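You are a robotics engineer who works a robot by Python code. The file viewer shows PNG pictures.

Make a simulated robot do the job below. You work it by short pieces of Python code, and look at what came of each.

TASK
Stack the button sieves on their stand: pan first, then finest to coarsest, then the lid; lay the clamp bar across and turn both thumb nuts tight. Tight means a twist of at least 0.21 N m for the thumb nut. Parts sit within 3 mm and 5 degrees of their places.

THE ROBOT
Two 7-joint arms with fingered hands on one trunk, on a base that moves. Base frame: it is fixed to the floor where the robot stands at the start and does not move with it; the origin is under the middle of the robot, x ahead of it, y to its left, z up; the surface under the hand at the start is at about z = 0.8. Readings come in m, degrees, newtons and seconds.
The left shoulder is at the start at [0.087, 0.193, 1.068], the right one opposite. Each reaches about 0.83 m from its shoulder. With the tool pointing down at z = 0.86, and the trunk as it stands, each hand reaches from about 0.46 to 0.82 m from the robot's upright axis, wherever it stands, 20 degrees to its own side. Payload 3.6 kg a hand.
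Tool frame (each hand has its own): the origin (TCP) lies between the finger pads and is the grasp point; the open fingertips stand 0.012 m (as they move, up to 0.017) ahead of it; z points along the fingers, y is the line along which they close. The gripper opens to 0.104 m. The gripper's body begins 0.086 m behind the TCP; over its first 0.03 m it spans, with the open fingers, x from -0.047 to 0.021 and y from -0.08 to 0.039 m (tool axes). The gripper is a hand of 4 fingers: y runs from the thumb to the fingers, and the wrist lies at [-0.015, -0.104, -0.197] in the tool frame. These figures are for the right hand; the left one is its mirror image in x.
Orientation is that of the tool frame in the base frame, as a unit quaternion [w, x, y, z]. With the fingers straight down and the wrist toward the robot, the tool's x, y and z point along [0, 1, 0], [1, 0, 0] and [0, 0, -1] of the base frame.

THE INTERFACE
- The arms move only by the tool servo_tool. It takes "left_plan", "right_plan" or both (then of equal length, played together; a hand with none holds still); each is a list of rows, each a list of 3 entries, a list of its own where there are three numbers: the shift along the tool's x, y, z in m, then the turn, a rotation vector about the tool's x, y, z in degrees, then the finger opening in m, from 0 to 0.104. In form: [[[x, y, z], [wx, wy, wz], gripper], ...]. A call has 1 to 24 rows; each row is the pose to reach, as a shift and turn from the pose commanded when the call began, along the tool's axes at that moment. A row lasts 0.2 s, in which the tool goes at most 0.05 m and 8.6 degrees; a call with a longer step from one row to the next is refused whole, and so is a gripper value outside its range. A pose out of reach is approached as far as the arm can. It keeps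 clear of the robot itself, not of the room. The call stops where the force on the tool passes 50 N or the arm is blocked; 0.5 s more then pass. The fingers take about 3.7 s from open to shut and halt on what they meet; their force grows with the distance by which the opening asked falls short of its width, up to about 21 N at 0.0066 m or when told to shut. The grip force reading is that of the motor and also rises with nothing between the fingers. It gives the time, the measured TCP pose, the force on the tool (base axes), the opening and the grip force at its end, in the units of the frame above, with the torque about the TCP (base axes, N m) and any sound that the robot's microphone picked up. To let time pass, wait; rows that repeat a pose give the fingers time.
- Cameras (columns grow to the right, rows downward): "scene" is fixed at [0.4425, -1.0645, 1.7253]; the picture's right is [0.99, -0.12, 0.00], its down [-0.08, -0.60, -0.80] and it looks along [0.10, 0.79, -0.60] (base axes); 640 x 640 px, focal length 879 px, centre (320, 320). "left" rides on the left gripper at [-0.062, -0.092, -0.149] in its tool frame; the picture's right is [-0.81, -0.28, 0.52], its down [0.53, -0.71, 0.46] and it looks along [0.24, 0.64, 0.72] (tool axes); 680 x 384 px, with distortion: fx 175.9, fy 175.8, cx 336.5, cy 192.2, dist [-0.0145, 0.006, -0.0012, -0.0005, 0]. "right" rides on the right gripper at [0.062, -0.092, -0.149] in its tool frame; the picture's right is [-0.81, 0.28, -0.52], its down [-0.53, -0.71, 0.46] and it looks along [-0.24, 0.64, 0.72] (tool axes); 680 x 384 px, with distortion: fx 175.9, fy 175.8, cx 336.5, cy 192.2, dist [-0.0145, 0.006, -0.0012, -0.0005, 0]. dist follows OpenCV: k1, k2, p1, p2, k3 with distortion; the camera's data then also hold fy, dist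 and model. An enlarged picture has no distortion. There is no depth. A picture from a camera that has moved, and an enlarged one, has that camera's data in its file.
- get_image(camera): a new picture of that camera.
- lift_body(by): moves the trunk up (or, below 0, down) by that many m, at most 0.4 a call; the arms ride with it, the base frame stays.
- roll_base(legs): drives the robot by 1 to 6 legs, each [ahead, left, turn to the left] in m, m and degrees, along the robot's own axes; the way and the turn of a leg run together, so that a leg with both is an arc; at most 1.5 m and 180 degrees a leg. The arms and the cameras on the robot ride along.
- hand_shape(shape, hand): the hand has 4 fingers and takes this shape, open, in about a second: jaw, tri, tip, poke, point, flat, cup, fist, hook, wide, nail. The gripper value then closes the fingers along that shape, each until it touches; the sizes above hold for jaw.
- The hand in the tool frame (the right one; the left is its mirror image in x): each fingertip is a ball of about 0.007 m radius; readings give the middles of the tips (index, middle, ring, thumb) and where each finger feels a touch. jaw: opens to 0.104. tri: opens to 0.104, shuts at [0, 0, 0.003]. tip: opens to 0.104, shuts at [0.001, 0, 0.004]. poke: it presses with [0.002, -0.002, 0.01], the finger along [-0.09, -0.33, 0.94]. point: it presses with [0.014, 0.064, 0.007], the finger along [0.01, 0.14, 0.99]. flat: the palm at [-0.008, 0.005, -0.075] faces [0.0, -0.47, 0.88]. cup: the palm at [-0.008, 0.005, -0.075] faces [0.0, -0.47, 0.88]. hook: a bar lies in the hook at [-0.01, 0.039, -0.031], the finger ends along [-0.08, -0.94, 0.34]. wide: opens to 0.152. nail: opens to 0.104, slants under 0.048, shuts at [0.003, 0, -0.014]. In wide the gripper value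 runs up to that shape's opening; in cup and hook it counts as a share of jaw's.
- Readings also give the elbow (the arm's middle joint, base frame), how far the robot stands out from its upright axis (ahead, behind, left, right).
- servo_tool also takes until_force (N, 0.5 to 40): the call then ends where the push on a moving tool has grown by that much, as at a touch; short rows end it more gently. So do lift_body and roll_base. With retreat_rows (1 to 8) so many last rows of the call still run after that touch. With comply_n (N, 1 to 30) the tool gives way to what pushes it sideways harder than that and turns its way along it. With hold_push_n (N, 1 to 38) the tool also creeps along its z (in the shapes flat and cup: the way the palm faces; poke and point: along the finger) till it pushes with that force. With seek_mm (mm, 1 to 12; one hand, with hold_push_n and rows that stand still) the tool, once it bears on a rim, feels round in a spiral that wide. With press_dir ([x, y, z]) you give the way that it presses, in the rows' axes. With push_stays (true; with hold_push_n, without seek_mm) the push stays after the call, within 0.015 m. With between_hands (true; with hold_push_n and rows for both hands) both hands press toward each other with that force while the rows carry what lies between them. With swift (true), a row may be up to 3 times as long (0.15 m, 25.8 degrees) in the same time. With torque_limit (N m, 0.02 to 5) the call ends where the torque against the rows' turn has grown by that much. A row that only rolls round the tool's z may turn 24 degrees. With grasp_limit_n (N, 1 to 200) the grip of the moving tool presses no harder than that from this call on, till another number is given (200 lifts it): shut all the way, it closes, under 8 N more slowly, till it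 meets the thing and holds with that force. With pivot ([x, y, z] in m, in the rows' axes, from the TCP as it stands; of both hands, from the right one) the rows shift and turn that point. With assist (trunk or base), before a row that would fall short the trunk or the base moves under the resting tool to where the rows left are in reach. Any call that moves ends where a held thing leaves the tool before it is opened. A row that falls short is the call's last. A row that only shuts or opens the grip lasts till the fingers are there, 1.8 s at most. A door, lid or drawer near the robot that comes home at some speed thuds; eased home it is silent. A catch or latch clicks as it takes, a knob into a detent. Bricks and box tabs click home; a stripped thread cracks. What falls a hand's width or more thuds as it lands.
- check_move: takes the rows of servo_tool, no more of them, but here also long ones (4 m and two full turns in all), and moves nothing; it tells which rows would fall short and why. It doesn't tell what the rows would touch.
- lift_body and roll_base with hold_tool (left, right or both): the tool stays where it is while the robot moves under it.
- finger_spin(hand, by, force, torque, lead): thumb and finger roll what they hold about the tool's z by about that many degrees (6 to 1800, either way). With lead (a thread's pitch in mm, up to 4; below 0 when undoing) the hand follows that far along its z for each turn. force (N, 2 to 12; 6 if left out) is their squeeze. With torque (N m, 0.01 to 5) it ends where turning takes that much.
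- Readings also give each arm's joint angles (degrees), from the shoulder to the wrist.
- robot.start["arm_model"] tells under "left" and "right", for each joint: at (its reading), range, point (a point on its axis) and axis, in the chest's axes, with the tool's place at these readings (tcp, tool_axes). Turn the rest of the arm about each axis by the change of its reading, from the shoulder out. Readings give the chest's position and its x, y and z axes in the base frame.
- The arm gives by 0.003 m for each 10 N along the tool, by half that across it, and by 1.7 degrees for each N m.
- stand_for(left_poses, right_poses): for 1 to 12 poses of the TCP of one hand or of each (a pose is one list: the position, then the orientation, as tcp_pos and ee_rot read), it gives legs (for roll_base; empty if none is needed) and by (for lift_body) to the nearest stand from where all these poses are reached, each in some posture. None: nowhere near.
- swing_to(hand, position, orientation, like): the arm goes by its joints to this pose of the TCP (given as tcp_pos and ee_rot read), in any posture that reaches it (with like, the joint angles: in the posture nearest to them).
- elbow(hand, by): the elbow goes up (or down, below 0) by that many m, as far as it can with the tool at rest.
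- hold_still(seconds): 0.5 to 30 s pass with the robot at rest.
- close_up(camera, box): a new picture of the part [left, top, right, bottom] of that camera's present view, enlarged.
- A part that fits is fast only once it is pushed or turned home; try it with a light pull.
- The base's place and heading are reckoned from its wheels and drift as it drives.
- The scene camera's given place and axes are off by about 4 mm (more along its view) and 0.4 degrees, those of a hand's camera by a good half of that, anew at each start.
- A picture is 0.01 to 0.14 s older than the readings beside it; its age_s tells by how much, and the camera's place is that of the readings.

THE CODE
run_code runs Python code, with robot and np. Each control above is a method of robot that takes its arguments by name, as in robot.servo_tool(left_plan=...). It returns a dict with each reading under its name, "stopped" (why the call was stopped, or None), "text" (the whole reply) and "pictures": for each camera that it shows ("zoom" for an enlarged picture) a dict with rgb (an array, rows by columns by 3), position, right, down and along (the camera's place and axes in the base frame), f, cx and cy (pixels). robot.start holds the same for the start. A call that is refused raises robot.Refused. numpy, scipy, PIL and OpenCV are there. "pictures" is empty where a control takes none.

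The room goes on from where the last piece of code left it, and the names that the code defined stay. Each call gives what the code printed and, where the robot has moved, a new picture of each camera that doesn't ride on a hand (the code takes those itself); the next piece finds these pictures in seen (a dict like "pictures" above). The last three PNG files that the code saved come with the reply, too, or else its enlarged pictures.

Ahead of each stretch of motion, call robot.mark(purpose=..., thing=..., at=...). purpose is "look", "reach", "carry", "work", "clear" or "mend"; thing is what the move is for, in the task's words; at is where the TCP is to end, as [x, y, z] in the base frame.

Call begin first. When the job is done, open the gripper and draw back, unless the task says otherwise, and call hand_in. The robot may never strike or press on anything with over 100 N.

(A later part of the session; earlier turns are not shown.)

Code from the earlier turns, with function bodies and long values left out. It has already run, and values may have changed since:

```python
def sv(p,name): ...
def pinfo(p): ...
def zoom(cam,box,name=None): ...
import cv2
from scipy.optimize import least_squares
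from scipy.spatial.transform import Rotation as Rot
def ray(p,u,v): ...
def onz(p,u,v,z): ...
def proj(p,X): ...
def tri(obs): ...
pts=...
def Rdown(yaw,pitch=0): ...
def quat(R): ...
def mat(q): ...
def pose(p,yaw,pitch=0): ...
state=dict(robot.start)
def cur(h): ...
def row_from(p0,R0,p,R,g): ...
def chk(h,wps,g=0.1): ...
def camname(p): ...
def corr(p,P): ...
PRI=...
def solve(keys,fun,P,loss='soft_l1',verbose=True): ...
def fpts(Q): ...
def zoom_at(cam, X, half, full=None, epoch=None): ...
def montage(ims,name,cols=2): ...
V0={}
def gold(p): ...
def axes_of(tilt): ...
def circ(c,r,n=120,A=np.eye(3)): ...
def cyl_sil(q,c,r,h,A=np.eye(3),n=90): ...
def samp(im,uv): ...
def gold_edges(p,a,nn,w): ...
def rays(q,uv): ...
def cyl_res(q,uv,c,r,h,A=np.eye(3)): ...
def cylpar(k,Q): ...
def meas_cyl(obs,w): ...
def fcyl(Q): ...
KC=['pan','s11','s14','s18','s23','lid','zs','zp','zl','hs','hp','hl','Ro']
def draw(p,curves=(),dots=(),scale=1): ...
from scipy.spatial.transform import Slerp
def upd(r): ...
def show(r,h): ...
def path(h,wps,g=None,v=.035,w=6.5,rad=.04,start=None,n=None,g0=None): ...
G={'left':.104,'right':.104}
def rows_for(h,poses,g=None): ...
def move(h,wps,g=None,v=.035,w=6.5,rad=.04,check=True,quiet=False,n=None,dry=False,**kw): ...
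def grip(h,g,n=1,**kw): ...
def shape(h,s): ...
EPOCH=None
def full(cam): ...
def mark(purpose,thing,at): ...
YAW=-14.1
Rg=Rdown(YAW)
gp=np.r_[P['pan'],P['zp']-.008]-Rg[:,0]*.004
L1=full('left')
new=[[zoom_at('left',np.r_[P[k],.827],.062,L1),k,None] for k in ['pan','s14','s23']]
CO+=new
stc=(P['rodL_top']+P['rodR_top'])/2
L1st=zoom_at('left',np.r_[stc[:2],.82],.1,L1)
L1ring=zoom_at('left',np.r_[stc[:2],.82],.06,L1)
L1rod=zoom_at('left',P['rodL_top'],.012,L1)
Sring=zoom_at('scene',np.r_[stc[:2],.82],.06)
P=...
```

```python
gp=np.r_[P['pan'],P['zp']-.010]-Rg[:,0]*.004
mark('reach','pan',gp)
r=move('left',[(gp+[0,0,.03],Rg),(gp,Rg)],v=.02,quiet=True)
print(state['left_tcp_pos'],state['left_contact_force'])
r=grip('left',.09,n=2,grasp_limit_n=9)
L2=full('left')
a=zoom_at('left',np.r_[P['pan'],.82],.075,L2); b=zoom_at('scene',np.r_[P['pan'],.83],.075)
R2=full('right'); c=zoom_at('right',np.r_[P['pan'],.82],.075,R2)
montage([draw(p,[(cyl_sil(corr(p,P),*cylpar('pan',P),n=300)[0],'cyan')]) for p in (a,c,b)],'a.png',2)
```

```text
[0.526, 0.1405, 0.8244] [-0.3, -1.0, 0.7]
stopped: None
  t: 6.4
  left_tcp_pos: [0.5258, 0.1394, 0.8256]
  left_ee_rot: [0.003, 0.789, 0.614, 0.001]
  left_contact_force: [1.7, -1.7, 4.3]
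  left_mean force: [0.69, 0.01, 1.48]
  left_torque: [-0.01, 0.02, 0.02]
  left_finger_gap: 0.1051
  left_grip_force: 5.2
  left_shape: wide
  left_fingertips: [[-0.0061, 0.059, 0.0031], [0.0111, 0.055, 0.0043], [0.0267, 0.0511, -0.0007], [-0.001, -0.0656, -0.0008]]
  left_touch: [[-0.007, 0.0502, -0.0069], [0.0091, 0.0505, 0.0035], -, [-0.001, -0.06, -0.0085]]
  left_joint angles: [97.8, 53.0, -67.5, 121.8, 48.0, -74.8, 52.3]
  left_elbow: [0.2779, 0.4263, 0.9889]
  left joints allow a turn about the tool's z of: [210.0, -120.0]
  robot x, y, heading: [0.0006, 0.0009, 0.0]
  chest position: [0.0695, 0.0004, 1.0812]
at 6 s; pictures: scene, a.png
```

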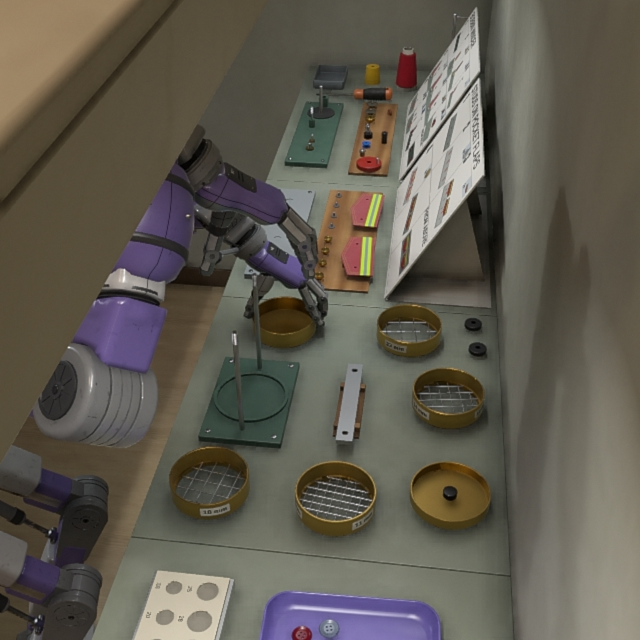

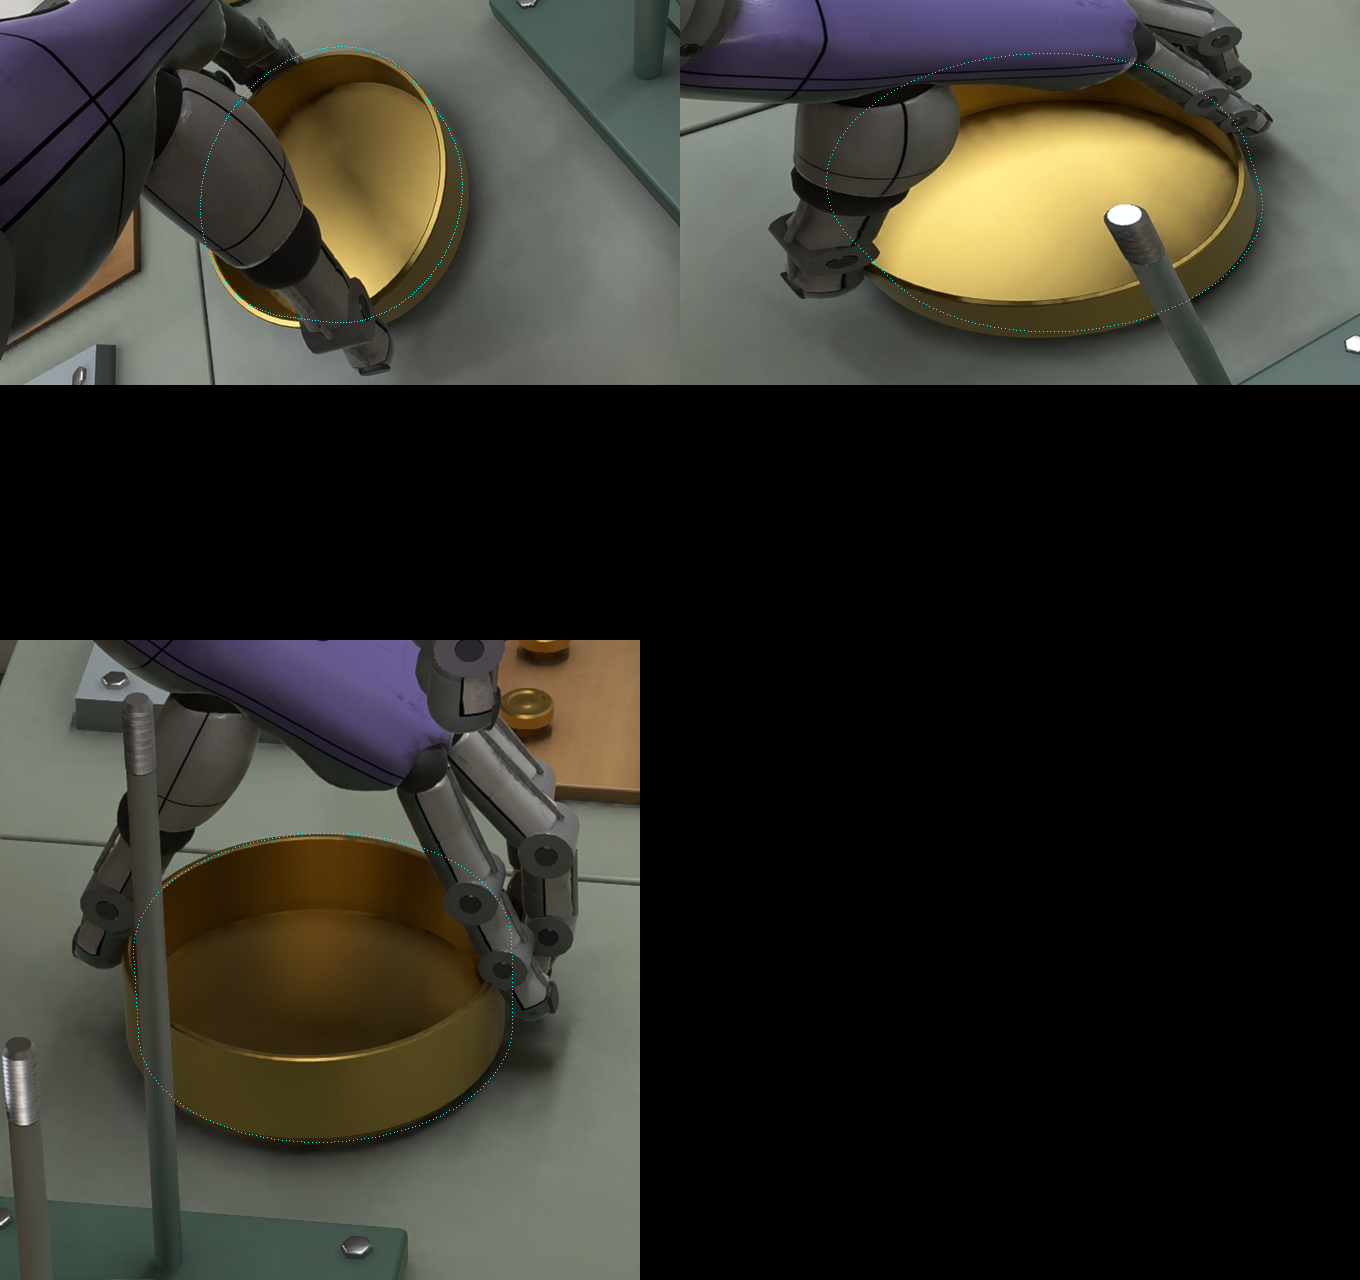

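```python
stc=(P['rodL_top']+P['rodR_top'])[:2]/2
mark('carry','pan',np.r_[stc,.838])
p0,Rc=cur('left')
r=move('left',[(p0+[0,0,.03],Rg)],v=.015)
def tool(h): return cur(h)
def fit_held(views,c0,h,r=None,tilt0=(0,0),ws=(25,10,5),name=None,extra=None):
    x=np.r_[c0,tilt0]; r=P['Ro'][0] if r is None else r
    qs=[corr(p,P) for p in views]
    for w in ws:
        UV=[gold_edges(p,*cyl_sil(q,x[:3],r,h,axes_of(x[3:]),n=80),w) for p,q in zip(views,qs)]
        f=lambda x:np.concatenate([cyl_res(q,uv,x[:3],r,h,axes_of(x[3:]))/.0003 for q,uv in zip(qs,UV) if len(uv)])
        x=least_squares(f,x,loss='soft_l1' if w>12 else 'cauchy',x_scale=[1e-3]*3+[1e-2]*2).x
    print('centre',x[:3],'tilt deg',np.degrees(x[3:]),'res',[(len(uv),round(float(np.median(abs(cyl_res(q,uv,x[:3],r,h,axes_of(x[3:])))))*1000,2)) for q,uv in zip(qs,UV) if len(uv)])
    if name:
        A=axes_of(x[3:])
        montage([draw(p,[(cyl_sil(q,x[:3],r,h,A,n=300)[0],'cyan'),(proj(q,circ(x[:3],r,120,A)),'blue')]+([(proj(q,extra),'magenta')] if extra is not None else []),[(uv,'red')]) for p,q,uv in zip(views,qs,UV)],name,2)
    return x
def views_at(X,half,cams=('left','right','scene')):
    return [zoom_at(c,X,half,None if c=='scene' else full(c)) for c in cams]
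p0,Rc=cur('left'); c0=p0+Rc@[.004,-.003,-.008]
vs=views_at(c0-[0,0,.015],.07)
x=fit_held(vs,c0,.0295,name='a.png')
print('in tool',Rc.T@(x[:3]-p0))
```

```text
stopped: None
  t: 7.9
  left_tcp_pos: [0.5256, 0.1395, 0.8534]
  left_ee_rot: [0.0, 0.789, 0.615, 0.0]
  left_contact_force: [0.9, -0.7, -2.8]
  left_torque: [-0.01, -0.04, -0.01]
  left_finger_gap: 0.1073
  left_grip_force: 8.4
  left_shape: wide
  left_fingertips: [[-0.007, 0.0583, 0.003], [0.0111, 0.055, 0.0043], [0.027, 0.0485, 0.0007], [0.0004, -0.0641, -0.001]]
  left_touch: [[-0.0072, 0.0512, -0.0076], [0.0092, 0.0497, 0.0044], [0.0244, 0.0448, -0.0003], [0.0001, -0.0577, -0.0068]]
  left_joint angles: [102.2, 53.0, -66.9, 122.1, 52.6, -77.7, 51.8]
  left_elbow: [0.2855, 0.4254, 0.9994]
  left joints allow a turn about the tool's z of: [210.0, -140.0]
  robot x, y, heading: [0.0006, 0.0009, 0.0]
  chest position: [0.0707, -0.0004, 1.0799]
centre [0.5255 0.1433 0.8608] tilt deg [-2.3013  0.7468] res [(55, 0.23), (44, 0.2), (55, 0.15)]
in tool [ 0.0036 -0.001  -0.0074]
at 8 s; pictures: scene, a.png
```

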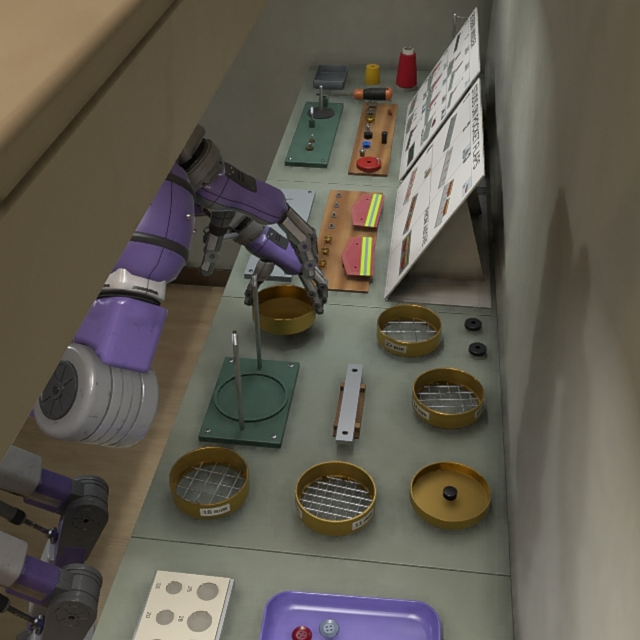

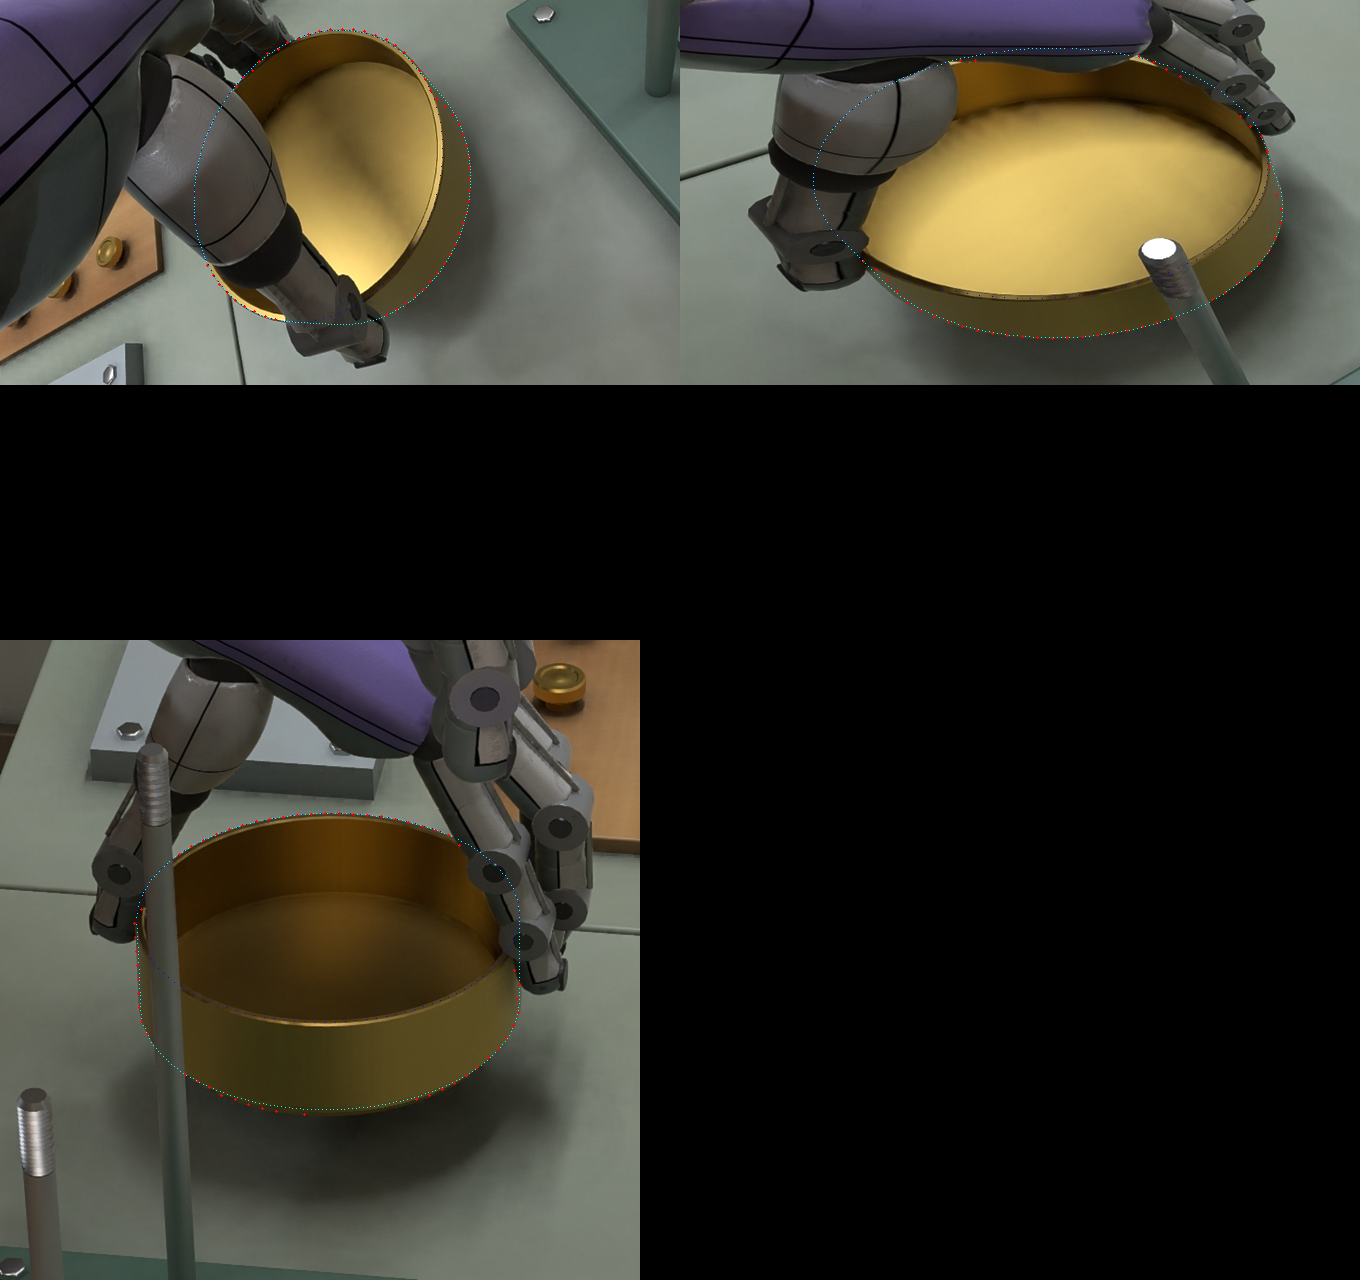

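```python
def held_frame(h,x):
    p0,Rc=cur(h); A=axes_of(x[3:])
    return Rc.T@(x[:3]-p0), A.T@Rc    # centre in tool, tool orientation that levels the part
q=corr(Sring,P)
for uv in [(121,305),(528,300),(340,176),(310,443),(101,310),(547,297)]: print(uv,onz(q,*uv,.8148),np.linalg.norm(onz(q,*uv,.8148)[:2]-stc))
for z in (.809,.810,.811): print(z,onz(q,340,188,z),np.linalg.norm(onz(q,340,188,z)[:2]-stc))
ct,Rl=held_frame('left',x)
hov=np.r_[stc,.8148+.036+.008]-Rl@ct
p0,Rc=cur('left')
wps=[(np.r_[p0[:2],1.05],Rl),(np.r_[hov[:2],1.05],Rl),(hov,Rl)]
r=move('left',wps,rad=.035)
p0,Rc=cur('left'); c0=p0+Rc@ct
vs=views_at(c0-[0,0,.025],.075)
x=fit_held(vs,c0,.0295,name='a.png',extra=np.r_[circ(np.r_[stc,.8148],.053),circ(np.r_[stc,.8148],.058)])
print('in tool',Rc.T@(x[:3]-p0))
```

```text
(121, 305) [ 0.4043 -0.0297  0.8148] 0.0528653839531711
(528, 300) [ 0.5098 -0.041   0.8148] 0.053356530448736575
(340, 176) [0.4642 0.0153 0.8148] 0.05335275363447919
(310, 443) [ 0.4502 -0.0883  0.8148] 0.051164215573424654
(101, 310) [ 0.3991 -0.031   0.8148] 0.05787865193081145
(547, 297) [ 0.5148 -0.0404  0.8148] 0.058348650510357286
0.809 [0.464  0.0172 0.809 ] 0.055213777938203826
0.81 [0.464 0.016 0.81 ] 0.05403497744903334
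0.811 [0.464  0.0148 0.811 ] 0.05285652970006813
stopped: None
  t: 12.1
  left_tcp_pos: [0.4576, -0.0441, 0.8508]
  left_ee_rot: [-0.016, 0.788, 0.616, 0.016]
  left_contact_force: [0.4, 0.0, -2.1]
  left_torque: [0.04, 0.0, 0.0]
  left_finger_gap: 0.1089
  left_grip_force: 8.6
  left_shape: wide
  left_fingertips: [[-0.0065, 0.0591, 0.0023], [0.0111, 0.055, 0.0043], [0.0273, 0.0499, 0.0017], [0.0003, -0.063, -0.0014]]
  left_touch: [[-0.0056, 0.0506, -0.0073], [0.0089, 0.0499, 0.0044], [0.0242, 0.0453, 0.0001], [0.0006, -0.0569, -0.0077]]
  left_joint angles: [122.6, 20.8, -92.0, 122.5, 50.3, -89.7, 87.5]
  left_elbow: [0.3901, 0.2779, 1.0574]
  left joints allow a turn about the tool's z of: [230.0, -100.0]
  robot x, y, heading: [0.0006, 0.0009, 0.0]
  chest position: [0.0707, -0.0004, 1.08]
centre [ 0.4571 -0.0397  0.8596] tilt deg [-0.4242  1.1055] res [(54, 0.61), (32, 0.32), (61, 0.13)]
in tool [ 0.0046 -0.0016 -0.0086]
at 12 s; pictures: scene, a.png
```

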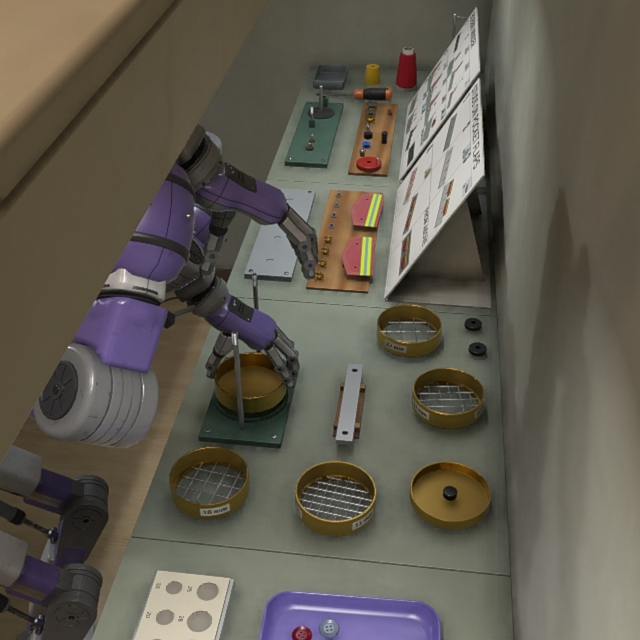

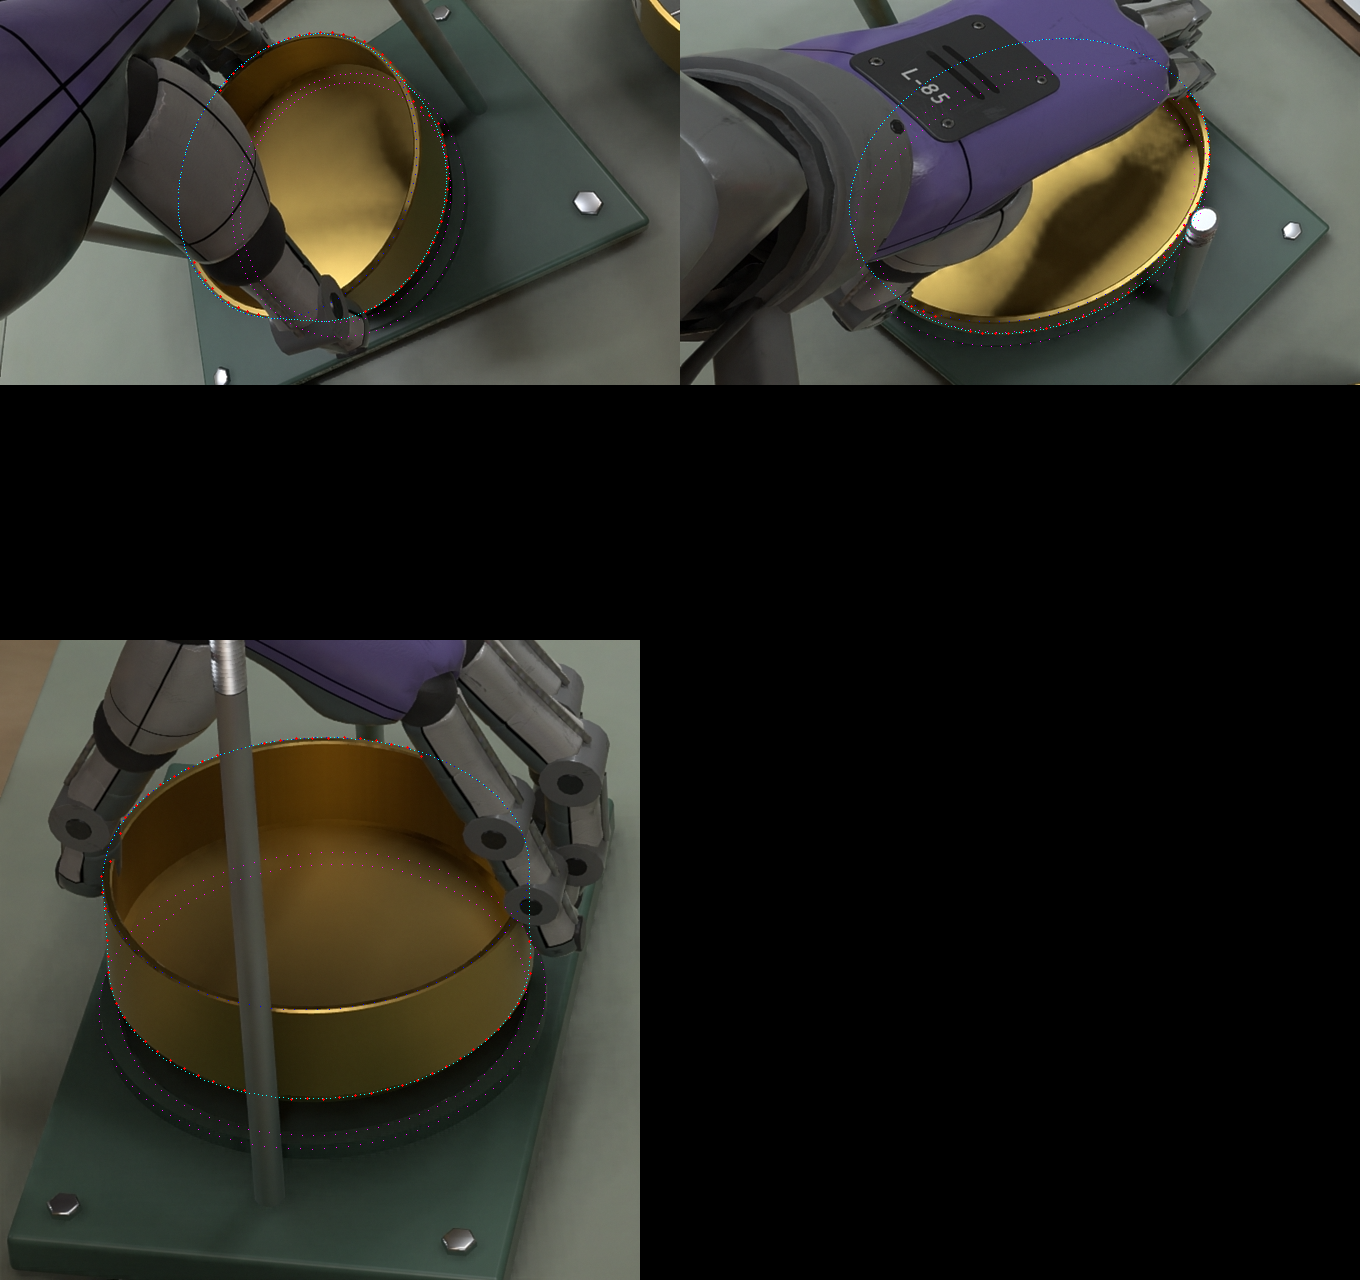

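```python
def vid(p):
    if p['cam']=='scene': return None
    if '_v' not in p:
        p['_v']='v_%s_%s'%(p['cam'][0],'_'.join('%.4f'%a for a in p['position']))
    if p['_v'] not in P:
        P[p['_v']]=np.zeros(6); PRI[p['_v']]=np.r_[[.0005]*3,[np.radians(.08)]*3]
    return p['_v']
def corr(p,Q):
    c=Q[p['cam']]; v=vid(p)
    if v and v in Q: c=c+Q[v]
    if '_M' not in p:
        U,_,Vt=np.linalg.svd(np.c_[p['right'],p['down'],p['along']]); p['_M']=U@Vt
    M=p['_M']; pos=p['position']+M@c[:3]; M2=M@cv2.Rodrigues(np.array(c[3:]))[0]
    e=p.get('epoch')
    if e and p['cam']!='scene':
        b=Q[e]; Rz=cv2.Rodrigues(np.array(b[3:]))[0]; c0=np.array([.458,-.042,.9])
        pos=Rz@(pos-c0)+c0+b[:3]; M2=Rz@M2
    q=dict(p); q['position']=pos; q['right'],q['down'],q['along']=M2.T
    return q
Lv,Rv,Sv=vs
pts['screw_nearR'].append((Lv,588,202.5)); pts['screw_nearL'].append((Lv,222,376)); pts['screw_farR'].append((Lv,441.5,13)); pts['screw_farR'].append((Rv,612,230)); pts['rodR_top'].append((Rv,524,218))
HO=[]
def add_held(key,x,views,hk,w=5):
    P[key]=np.array(x)
    for p in views:
        HO.append([p,key,hk,gold_edges(p,*cyl_sil(corr(p,P),x[:3],P['Ro'][0],P[hk][0],axes_of(x[3:]),n=60),w)])
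def fheld(Q): return np.concatenate([np.zeros(0)]+[cyl_res(corr(p,Q),uv,Q[k][:3],Q['Ro'][0],Q[hk][0],axes_of(Q[k][3:]))/.0005 for p,k,hk,uv in HO if len(uv)])
add_held('h1',x,vs,'hp')
def allviews():
    ps=[p for o in pts.values() for p,_,_ in o]+[o[0] for o in CO]+[o[0] for o in HO]
    return sorted({vid(p) for p in ps if p['cam']!='scene'})
def fgeo(Q):
    sc=sum(Q[k] for k in ['screw_nearL','screw_nearR','screw_farL','screw_farR'])/4
    return ((Q['rodL_top']+Q['rodR_top'])/2-sc)[:2]/.0002
def BA(verbose=True,extra=[]):
    global P
    vv=allviews()
    P=solve(['scene','right','left']+list(pts)+KC+sorted({o[1] for o in HO})+vv+extra,lambda Q:np.r_[fpts(Q),fcyl(Q)*.5,fheld(Q)*.7,fgeo(Q)],P,verbose=verbose)
import time; t=time.time(); BA(); print(time.time()-t)
for k,o in pts.items(): print(k,[np.round(proj(corr(p,P),P[k])[0]-[u,v],1).tolist() for p,u,v in o])
stc=(P['rodL_top']+P['rodR_top'])[:2]/2; zring=P['screw_nearL'][2]+.0021
x=fit_held(vs,P['h1'][:3],P['hp'][0],name='a.png',ws=(8,4),extra=np.r_[circ(np.r_[stc,zring],.053),circ(np.r_[stc,zring],.058)]); print(stc,zring)
```

```text
scene [-0.0011  0.0042 -0.0096  0.0087 -0.0058 -0.0004] +- [2.2 2.  3.1 0.9 1.5 1.3]
right [-0.0017 -0.0023 -0.001   0.0004 -0.0016  0.0016] +- [1.5 1.4 1.8 1.5 1.5 1.7]
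left [-0.0002  0.0003 -0.0001 -0.0002 -0.0019  0.0021] +- [1.4 1.4 1.9 1.5 1.4 1.5]
screw_nearL [0.4261 0.053  0.8133] +- [1.6 1.4 2. ]
screw_farL [0.5223 0.0285 0.8133] +- [1.6 1.5 2. ]
screw_nearR [ 0.385  -0.1073  0.8132] +- [1.5 1.4 2. ]
screw_farR [ 0.4816 -0.1319  0.8133] +- [1.6 1.5 1.9]
rodL_top [0.4714 0.0301 0.9953] +- [1.6 1.4 1.8]
rodR_top [ 0.4361 -0.1088  0.9953] +- [1.5 1.4 1.8]
holeL [ 0.6214 -0.0077  0.8231] +- [1.7 1.5 1.9]
holeR [ 0.5861 -0.1474  0.8231] +- [1.7 1.5 1.9]
nut1 [0.847  0.1056 0.8131] +- [2.1 1.7 2. ]
nut2 [0.8363 0.0373 0.8131] +- [2.  1.7 2. ]
knob [ 0.7129 -0.2747  0.82  ] +- [1.8 1.7 2. ]
pan [0.5241 0.1406] +- [1.7 1.5]
s11 [ 0.5558 -0.267 ] +- [1.6 1.6]
s14 [ 0.7552 -0.0859] +- [1.8 1.6]
s18 [ 0.3865 -0.2171] +- [1.5 1.5]
s23 [0.7303 0.0906] +- [1.9 1.6]
lid [ 0.7133 -0.2752] +- [1.8 1.7]
zs [0.8339] +- [1.9]
zp [0.8337] +- [1.9]
zl [0.8218] +- [1.9]
hs [0.0296] +- [0.2]
hp [0.0298] +- [0.4]
hl [0.0172] +- [0.3]
Ro [0.0543] +- [0.1]
h1 [ 0.4543 -0.0408  0.8594 -0.0095  0.0278] +- [1.6 1.4 1.9 6.4 7.9]
v_l_0.3524_-0.0869_0.9984 [-0.0006  0.0001  0.     -0.0013 -0.0014 -0.0007] +- [0.5 0.4 0.4 1.4 1.5 1.2]
v_l_0.4183_0.0971_1.0321 [ 0.0004 -0.0003  0.0002  0.0022  0.001   0.0005] +- [0.4 0.4 0.4 1.2 1.1 1. ]
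v_l_0.4259_0.1704_1.2850 [ 0.0001  0.0002 -0.0002 -0.0006  0.      0.0006] +- [0.5 0.4 0.4 1.1 1.  1. ]
v_r_0.3767_-0.1328_1.3046 [-0.     -0.0002  0.0001  0.      0.     -0.0001] +- [0.4 0.4 0.5 1.1 1.1 1.2]
v_r_0.3768_-0.1328_1.3046 [-0.0001  0.0001 -0.0001  0.     -0.0003  0.0003] +- [0.4 0.4 0.5 1.2 1.1 1.3]
rms 0.484706230542137 1373
5.859271049499512
screw_nearL [[0.3, -0.4], [0.4, -0.0], [-0.4, -0.8], [0.4, -0.0], [1.2, 1.2], [-0.1, 0.8]]
screw_farL [[-0.5, -0.2], [-0.0, 0.2], [-0.4, -0.5], [0.0, 0.0], [-1.0, 0.6]]
screw_nearR [[0.2, -0.2], [-0.1, 0.3], [0.2, 0.7], [0.4, 0.7], [-0.3, -0.3]]
screw_farR [[-0.6, -0.2], [0.2, -0.3], [-0.2, 0.5], [-0.1, -0.1], [-0.6, -0.0], [0.0, 0.1], [0.2, 0.1]]
rodL_top [[-0.5, -0.3], [0.1, -0.5], [0.4, -0.6], [0.0, 0.1], [-0.1, 0.1]]
rodR_top [[0.3, -1.4], [0.0, -0.1], [0.0, 0.1]]
holeL [[-0.4, -0.6], [0.1, -0.2], [0.4, 0.0], [-0.2, 0.1]]
holeR [[0.4, -0.5], [0.4, 0.0], [0.1, 0.2], [0.0, 0.1]]
nut1 [[-0.8, 1.0], [0.2, -0.2], [-0.6, 0.1], [0.1, 0.1]]
nut2 [[-1.7, 0.4], [-0.2, -0.4], [-0.9, -0.6], [0.2, -0.1]]
knob [[-0.9, 0.4], [0.5, -0.6], [0.0, 0.1]]
centre [ 0.4542 -0.041   0.8596] tilt deg [-0.6081  1.597 ] res [(52, 0.13), (32, 0.36), (60, 0.18)]
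[ 0.4538 -0.0394] 0.8153642609050055
at 12 s; pictures: a.png
```

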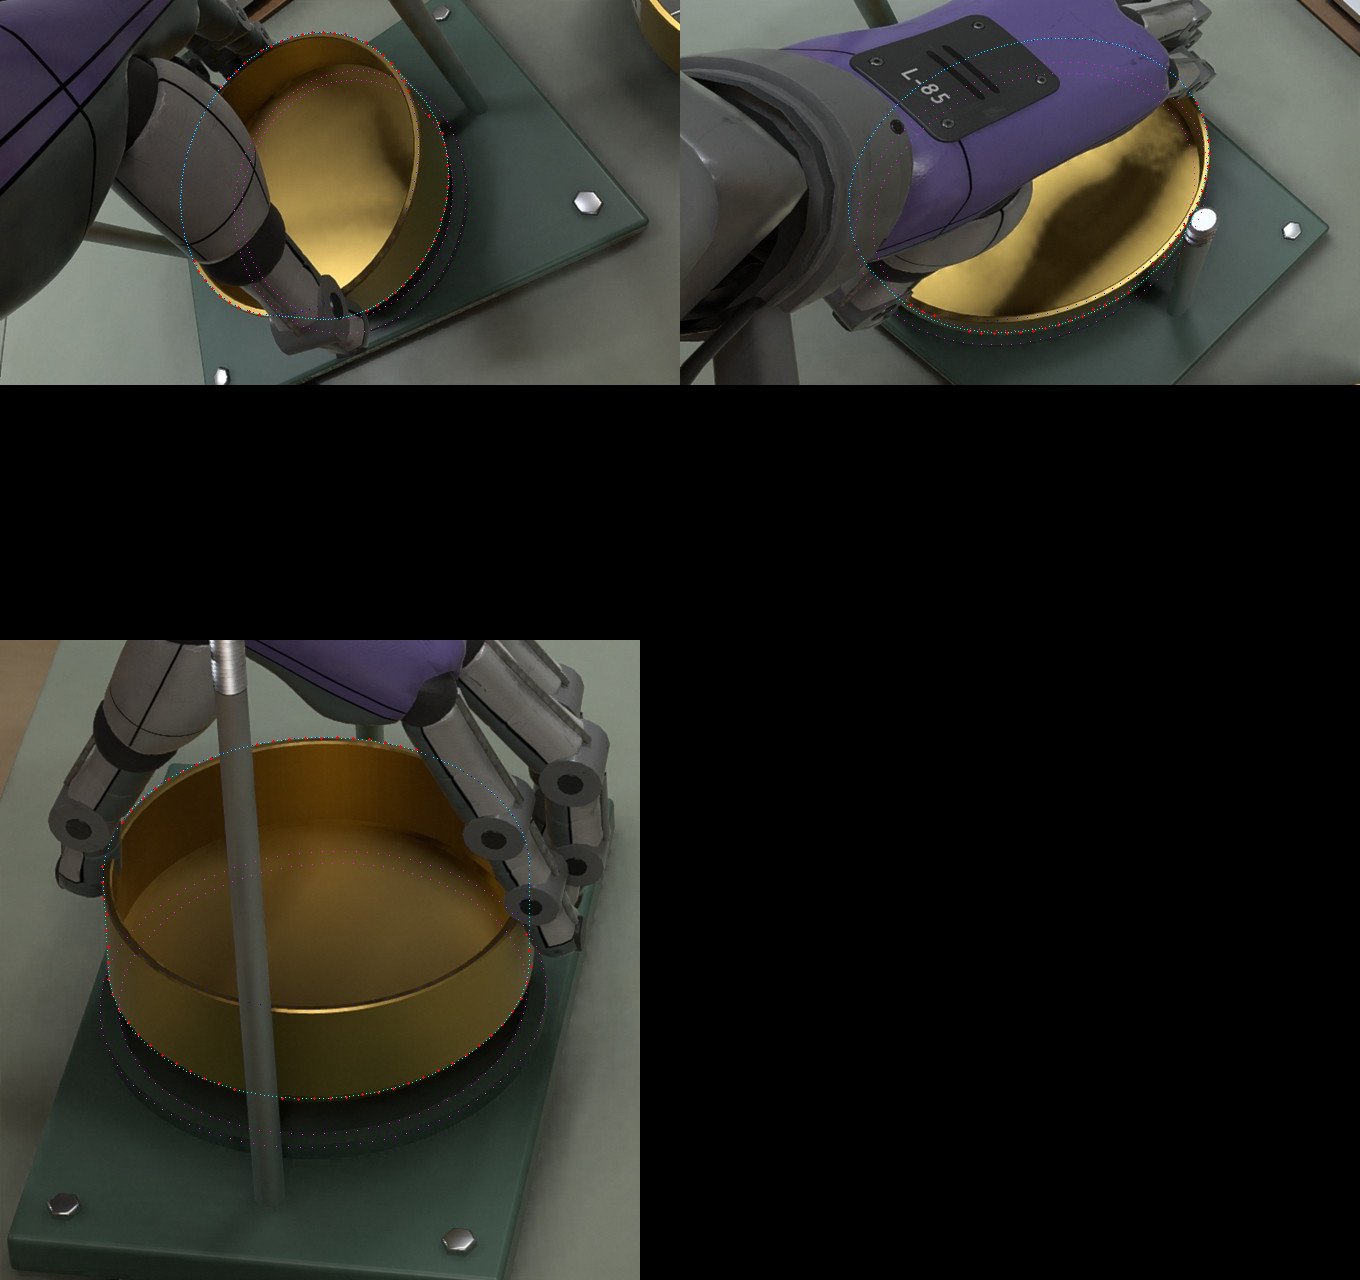

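```python
def seat(h,x,target,zexp,force=3,over=.003,tiltgain=.8,step=.002,fine=.001,zfine=.004):
    p0,Rc=cur(h); A=axes_of(np.array(x[3:])*tiltgain); ct=Rc.T@(x[:3]-p0); Rl=A.T@Rc
    zs=[x[2]-.001,x[2]-.002,x[2]-.003]
    while zs[-1]>zexp-over: zs.append(zs[-1]-(step if zs[-1]>zexp+zfine else fine))
    poses=[]
    for i,z in enumerate(zs):
        s=min(1,(i+1)/2); Ri=axes_of(np.array(x[3:])*tiltgain*s).T@Rc
        poses.append((np.r_[x[:2]+(np.array(target)-x[:2])*s,z]-Ri@ct,Ri))
    assert len(poses)<=24,len(poses)
    r=upd(robot.servo_tool(**{h+'_plan':rows_for(h,poses)},until_force=force)); show(r,h)
    p0,Rc=cur(h); c=p0+Rc@ct; print('part by hand',c)
    return c
mark('carry','pan',np.r_[stc,.838])
c0=seat('left',x,stc,.846)
vs=views_at(c0-[0,0,.02],.075)
x=fit_held(vs,c0,P['hp'][0],name='a.png',ws=(12,6,4),extra=np.r_[circ(np.r_[stc,zring],.053),circ(np.r_[stc,zring],.058)])
```

```text
stopped: stopped in row 5 (left hand): the force on the tool changed by as much as was asked; the commanded pose now lies on the row's line, as far along as the tool got
  t: 13.7
  left_tcp_pos: [0.4569, -0.041, 0.8495]
  left_ee_rot: [-0.01, 0.787, 0.616, 0.028]
  left_contact_force: [-0.3, 0.8, -0.7]
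  left_torque: [-0.02, -0.06, -0.03]
  left_finger_gap: 0.1057
  left_grip_force: 8.8
  left_shape: wide
  left_fingertips: [[-0.006, 0.0558, 0.0041], [0.0116, 0.0553, 0.0053], [0.0262, 0.0494, -0.0002], [0.0008, -0.063, -0.0011]]
  left_touch: [[-0.0069, 0.0504, 0.0042], [0.0091, 0.0497, 0.0033], -, [0.0009, -0.0571, -0.0058]]
  left_joint angles: [122.2, 20.9, -92.8, 123.6, 48.2, -90.4, 88.3]
  left_elbow: [0.3913, 0.2745, 1.0545]
  left joints allow a turn about the tool's z of: [240.0, -120.0]
  robot x, y, heading: [0.0006, 0.0009, 0.0]
  chest position: [0.0706, -0.0004, 1.08]
  stopped in row 5 (left hand): the force on the tool changed by as much as was asked; the commanded pose now lies on the row's line, as far along as the tool got
part by hand [ 0.4533 -0.0379  0.8582]
centre [ 0.4532 -0.0399  0.8506] tilt deg [2.4722 5.1738] res [(53, 0.17), (31, 0.38), (59, 0.18)]
at 14 s; pictures: scene, a.png
```

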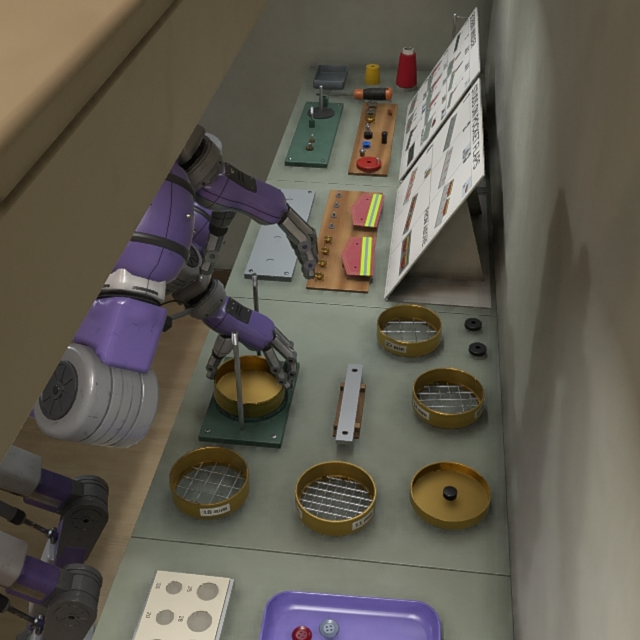

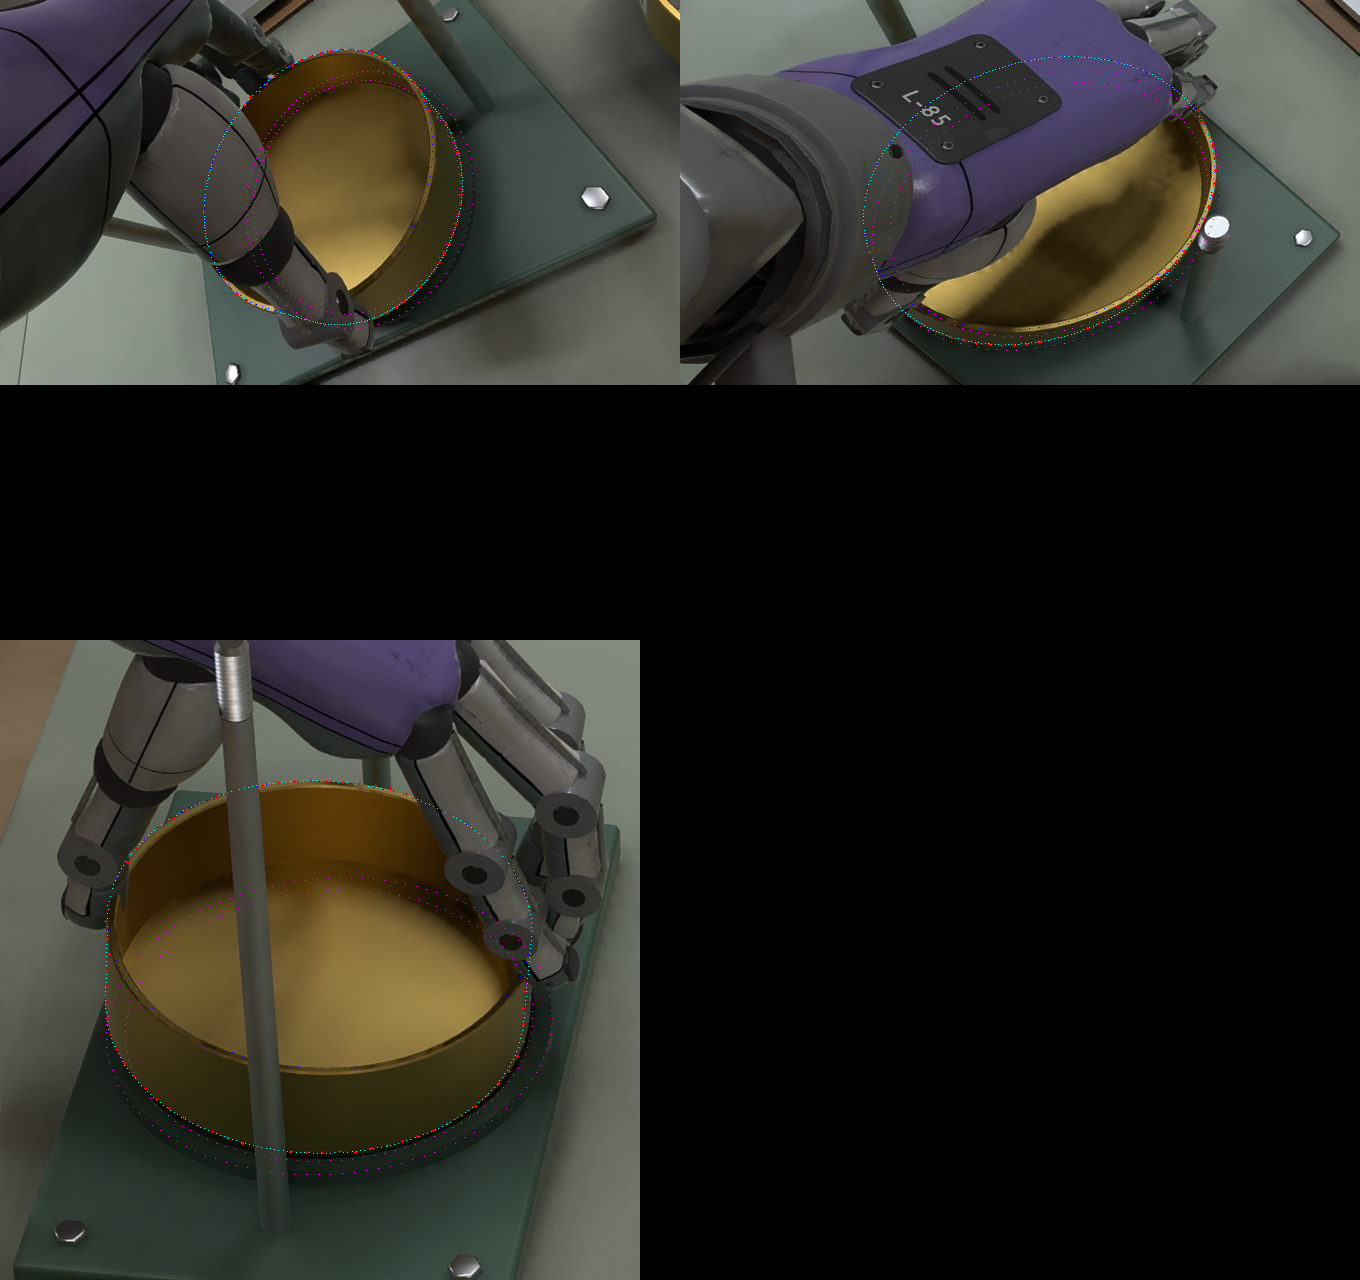

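```python
mark('carry','pan',np.r_[stc,.845])
def rigid_to(h,x,target,n=6,**kw):
    p0,Rc=cur(h); A=axes_of(x[3:]); b=x[:3]-A[:,2]*.035; bt=Rc.T@(b-p0); b1=np.array(target)-[0,0,.035]
    poses=[]
    for i in range(1,n+1):
        s=i/n; sx=min(1,2*s); Ri=axes_of(np.array(x[3:])*s).T@Rc
        poses.append((b+(b1-b)*[sx,sx,s]-Ri@bt,Ri))
    r=upd(robot.servo_tool(**{h+'_plan':rows_for(h,poses)},**kw)); show(r,h)
rigid_to('left',x,np.r_[stc,.8452],until_force=8)
c0=np.r_[stc,.846]
vs=views_at(c0-[0,0,.02],.075)
x=fit_held(vs,c0,P['hp'][0],name='a.png',ws=(12,6,4),extra=np.r_[circ(np.r_[stc,zring],.053),circ(np.r_[stc,zring],.058)])
```

```text
stopped: None
  t: 15.2
  left_tcp_pos: [0.4587, -0.039, 0.8449]
  left_ee_rot: [0.035, 0.786, 0.615, 0.052]
  left_contact_force: [1.0, -0.6, 4.5]
  left_torque: [0.01, 0.13, 0.05]
  left_finger_gap: 0.1056
  left_grip_force: 8.7
  left_shape: wide
  left_fingertips: [[-0.006, 0.0558, 0.0041], [0.0116, 0.0553, 0.0053], [0.027, 0.0503, -0.0001], [0.0001, -0.0619, -0.0009]]
  left_touch: [[-0.0062, 0.0513, 0.0053], [0.0089, 0.0504, 0.0036], -, [-0.0001, -0.0569, -0.0067]]
  left_joint angles: [120.8, 22.1, -95.0, 127.5, 39.7, -90.7, 92.0]
  left_elbow: [0.3878, 0.2838, 1.0505]
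  left joints allow a turn about the tool's z of: [240.0, -80.0]
  robot x, y, heading: [0.0006, 0.0009, 0.0]
  chest position: [0.0705, -0.0005, 1.0801]
centre [ 0.4543 -0.04    0.8464] tilt deg [-1.0289  0.407 ] res [(51, 0.63), (32, 0.27), (60, 0.14)]
at 15 s; pictures: scene, a.png
```

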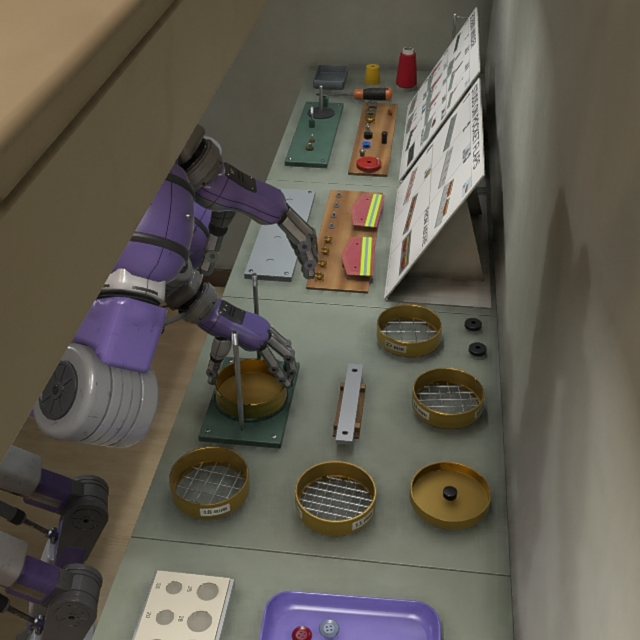

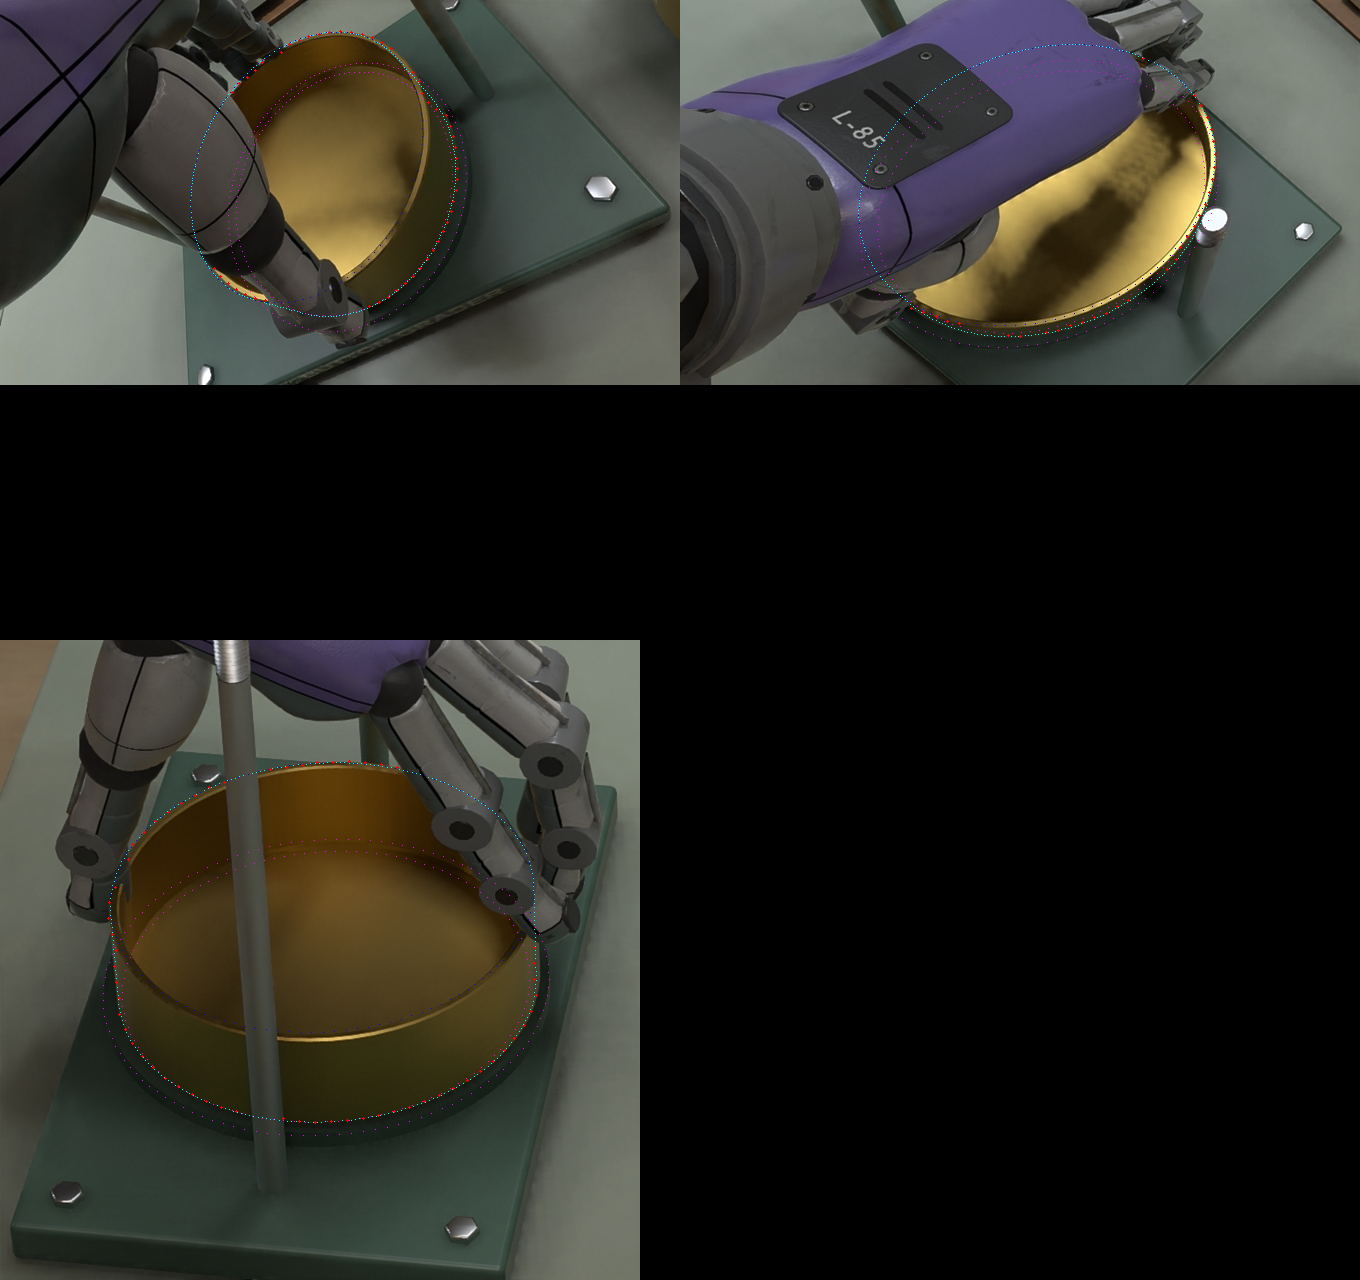

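```python
LSB=np.array([.55,.21,.97]); RLSB=Rdown(-25)
mark('clear','pan',LSB)
r=upd(robot.servo_tool(left_plan=[[[0,0,0],[0,0,0],.13]])); G['left']=.13
p0,Rc=cur('left')
r=move('left',[(np.r_[p0[:2],1.05],Rg),(np.array([.51,.11,1.05]),Rdown(-20)),(LSB,RLSB)],g=.135,rad=.03)
c0=np.r_[stc,.846]
vs=views_at(c0-[0,0,.025],.095)
x=fit_held(vs,c0,P['hp'][0],name='a.png',ws=(12,6,4),extra=np.r_[circ(np.r_[stc,zring],.058),[P[k] for k in pts]])
```

```text
stopped: None
  t: 21.5
  left_tcp_pos: [0.5473, 0.2139, 0.9673]
  left_ee_rot: [0.0, 0.843, 0.538, -0.002]
  left_contact_force: [-0.2, -0.5, -0.4]
  left_torque: [0.0, 0.01, 0.0]
  left_finger_gap: 0.1344
  left_grip_force: 0.0
  left_shape: wide
  left_fingertips: [[-0.006, 0.0735, -0.0075], [0.0114, 0.0754, -0.0058], [0.0263, 0.0752, -0.0097], [-0.0002, -0.0743, -0.0074]]
  left_joint angles: [120.6, 61.7, -67.1, 109.9, 80.7, -75.1, 23.2]
  left_elbow: [0.2597, 0.4555, 1.0684]
  left joints allow a turn about the tool's z of: [160.0, -170.0]
  robot x, y, heading: [0.0006, 0.0009, 0.0]
  chest position: [0.0706, -0.0003, 1.0802]
centre [ 0.4544 -0.0397  0.8466] tilt deg [-1.0788 -0.3465] res [(66, 0.76), (80, 0.28), (76, 0.11)]
at 22 s; pictures: scene, a.png
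```

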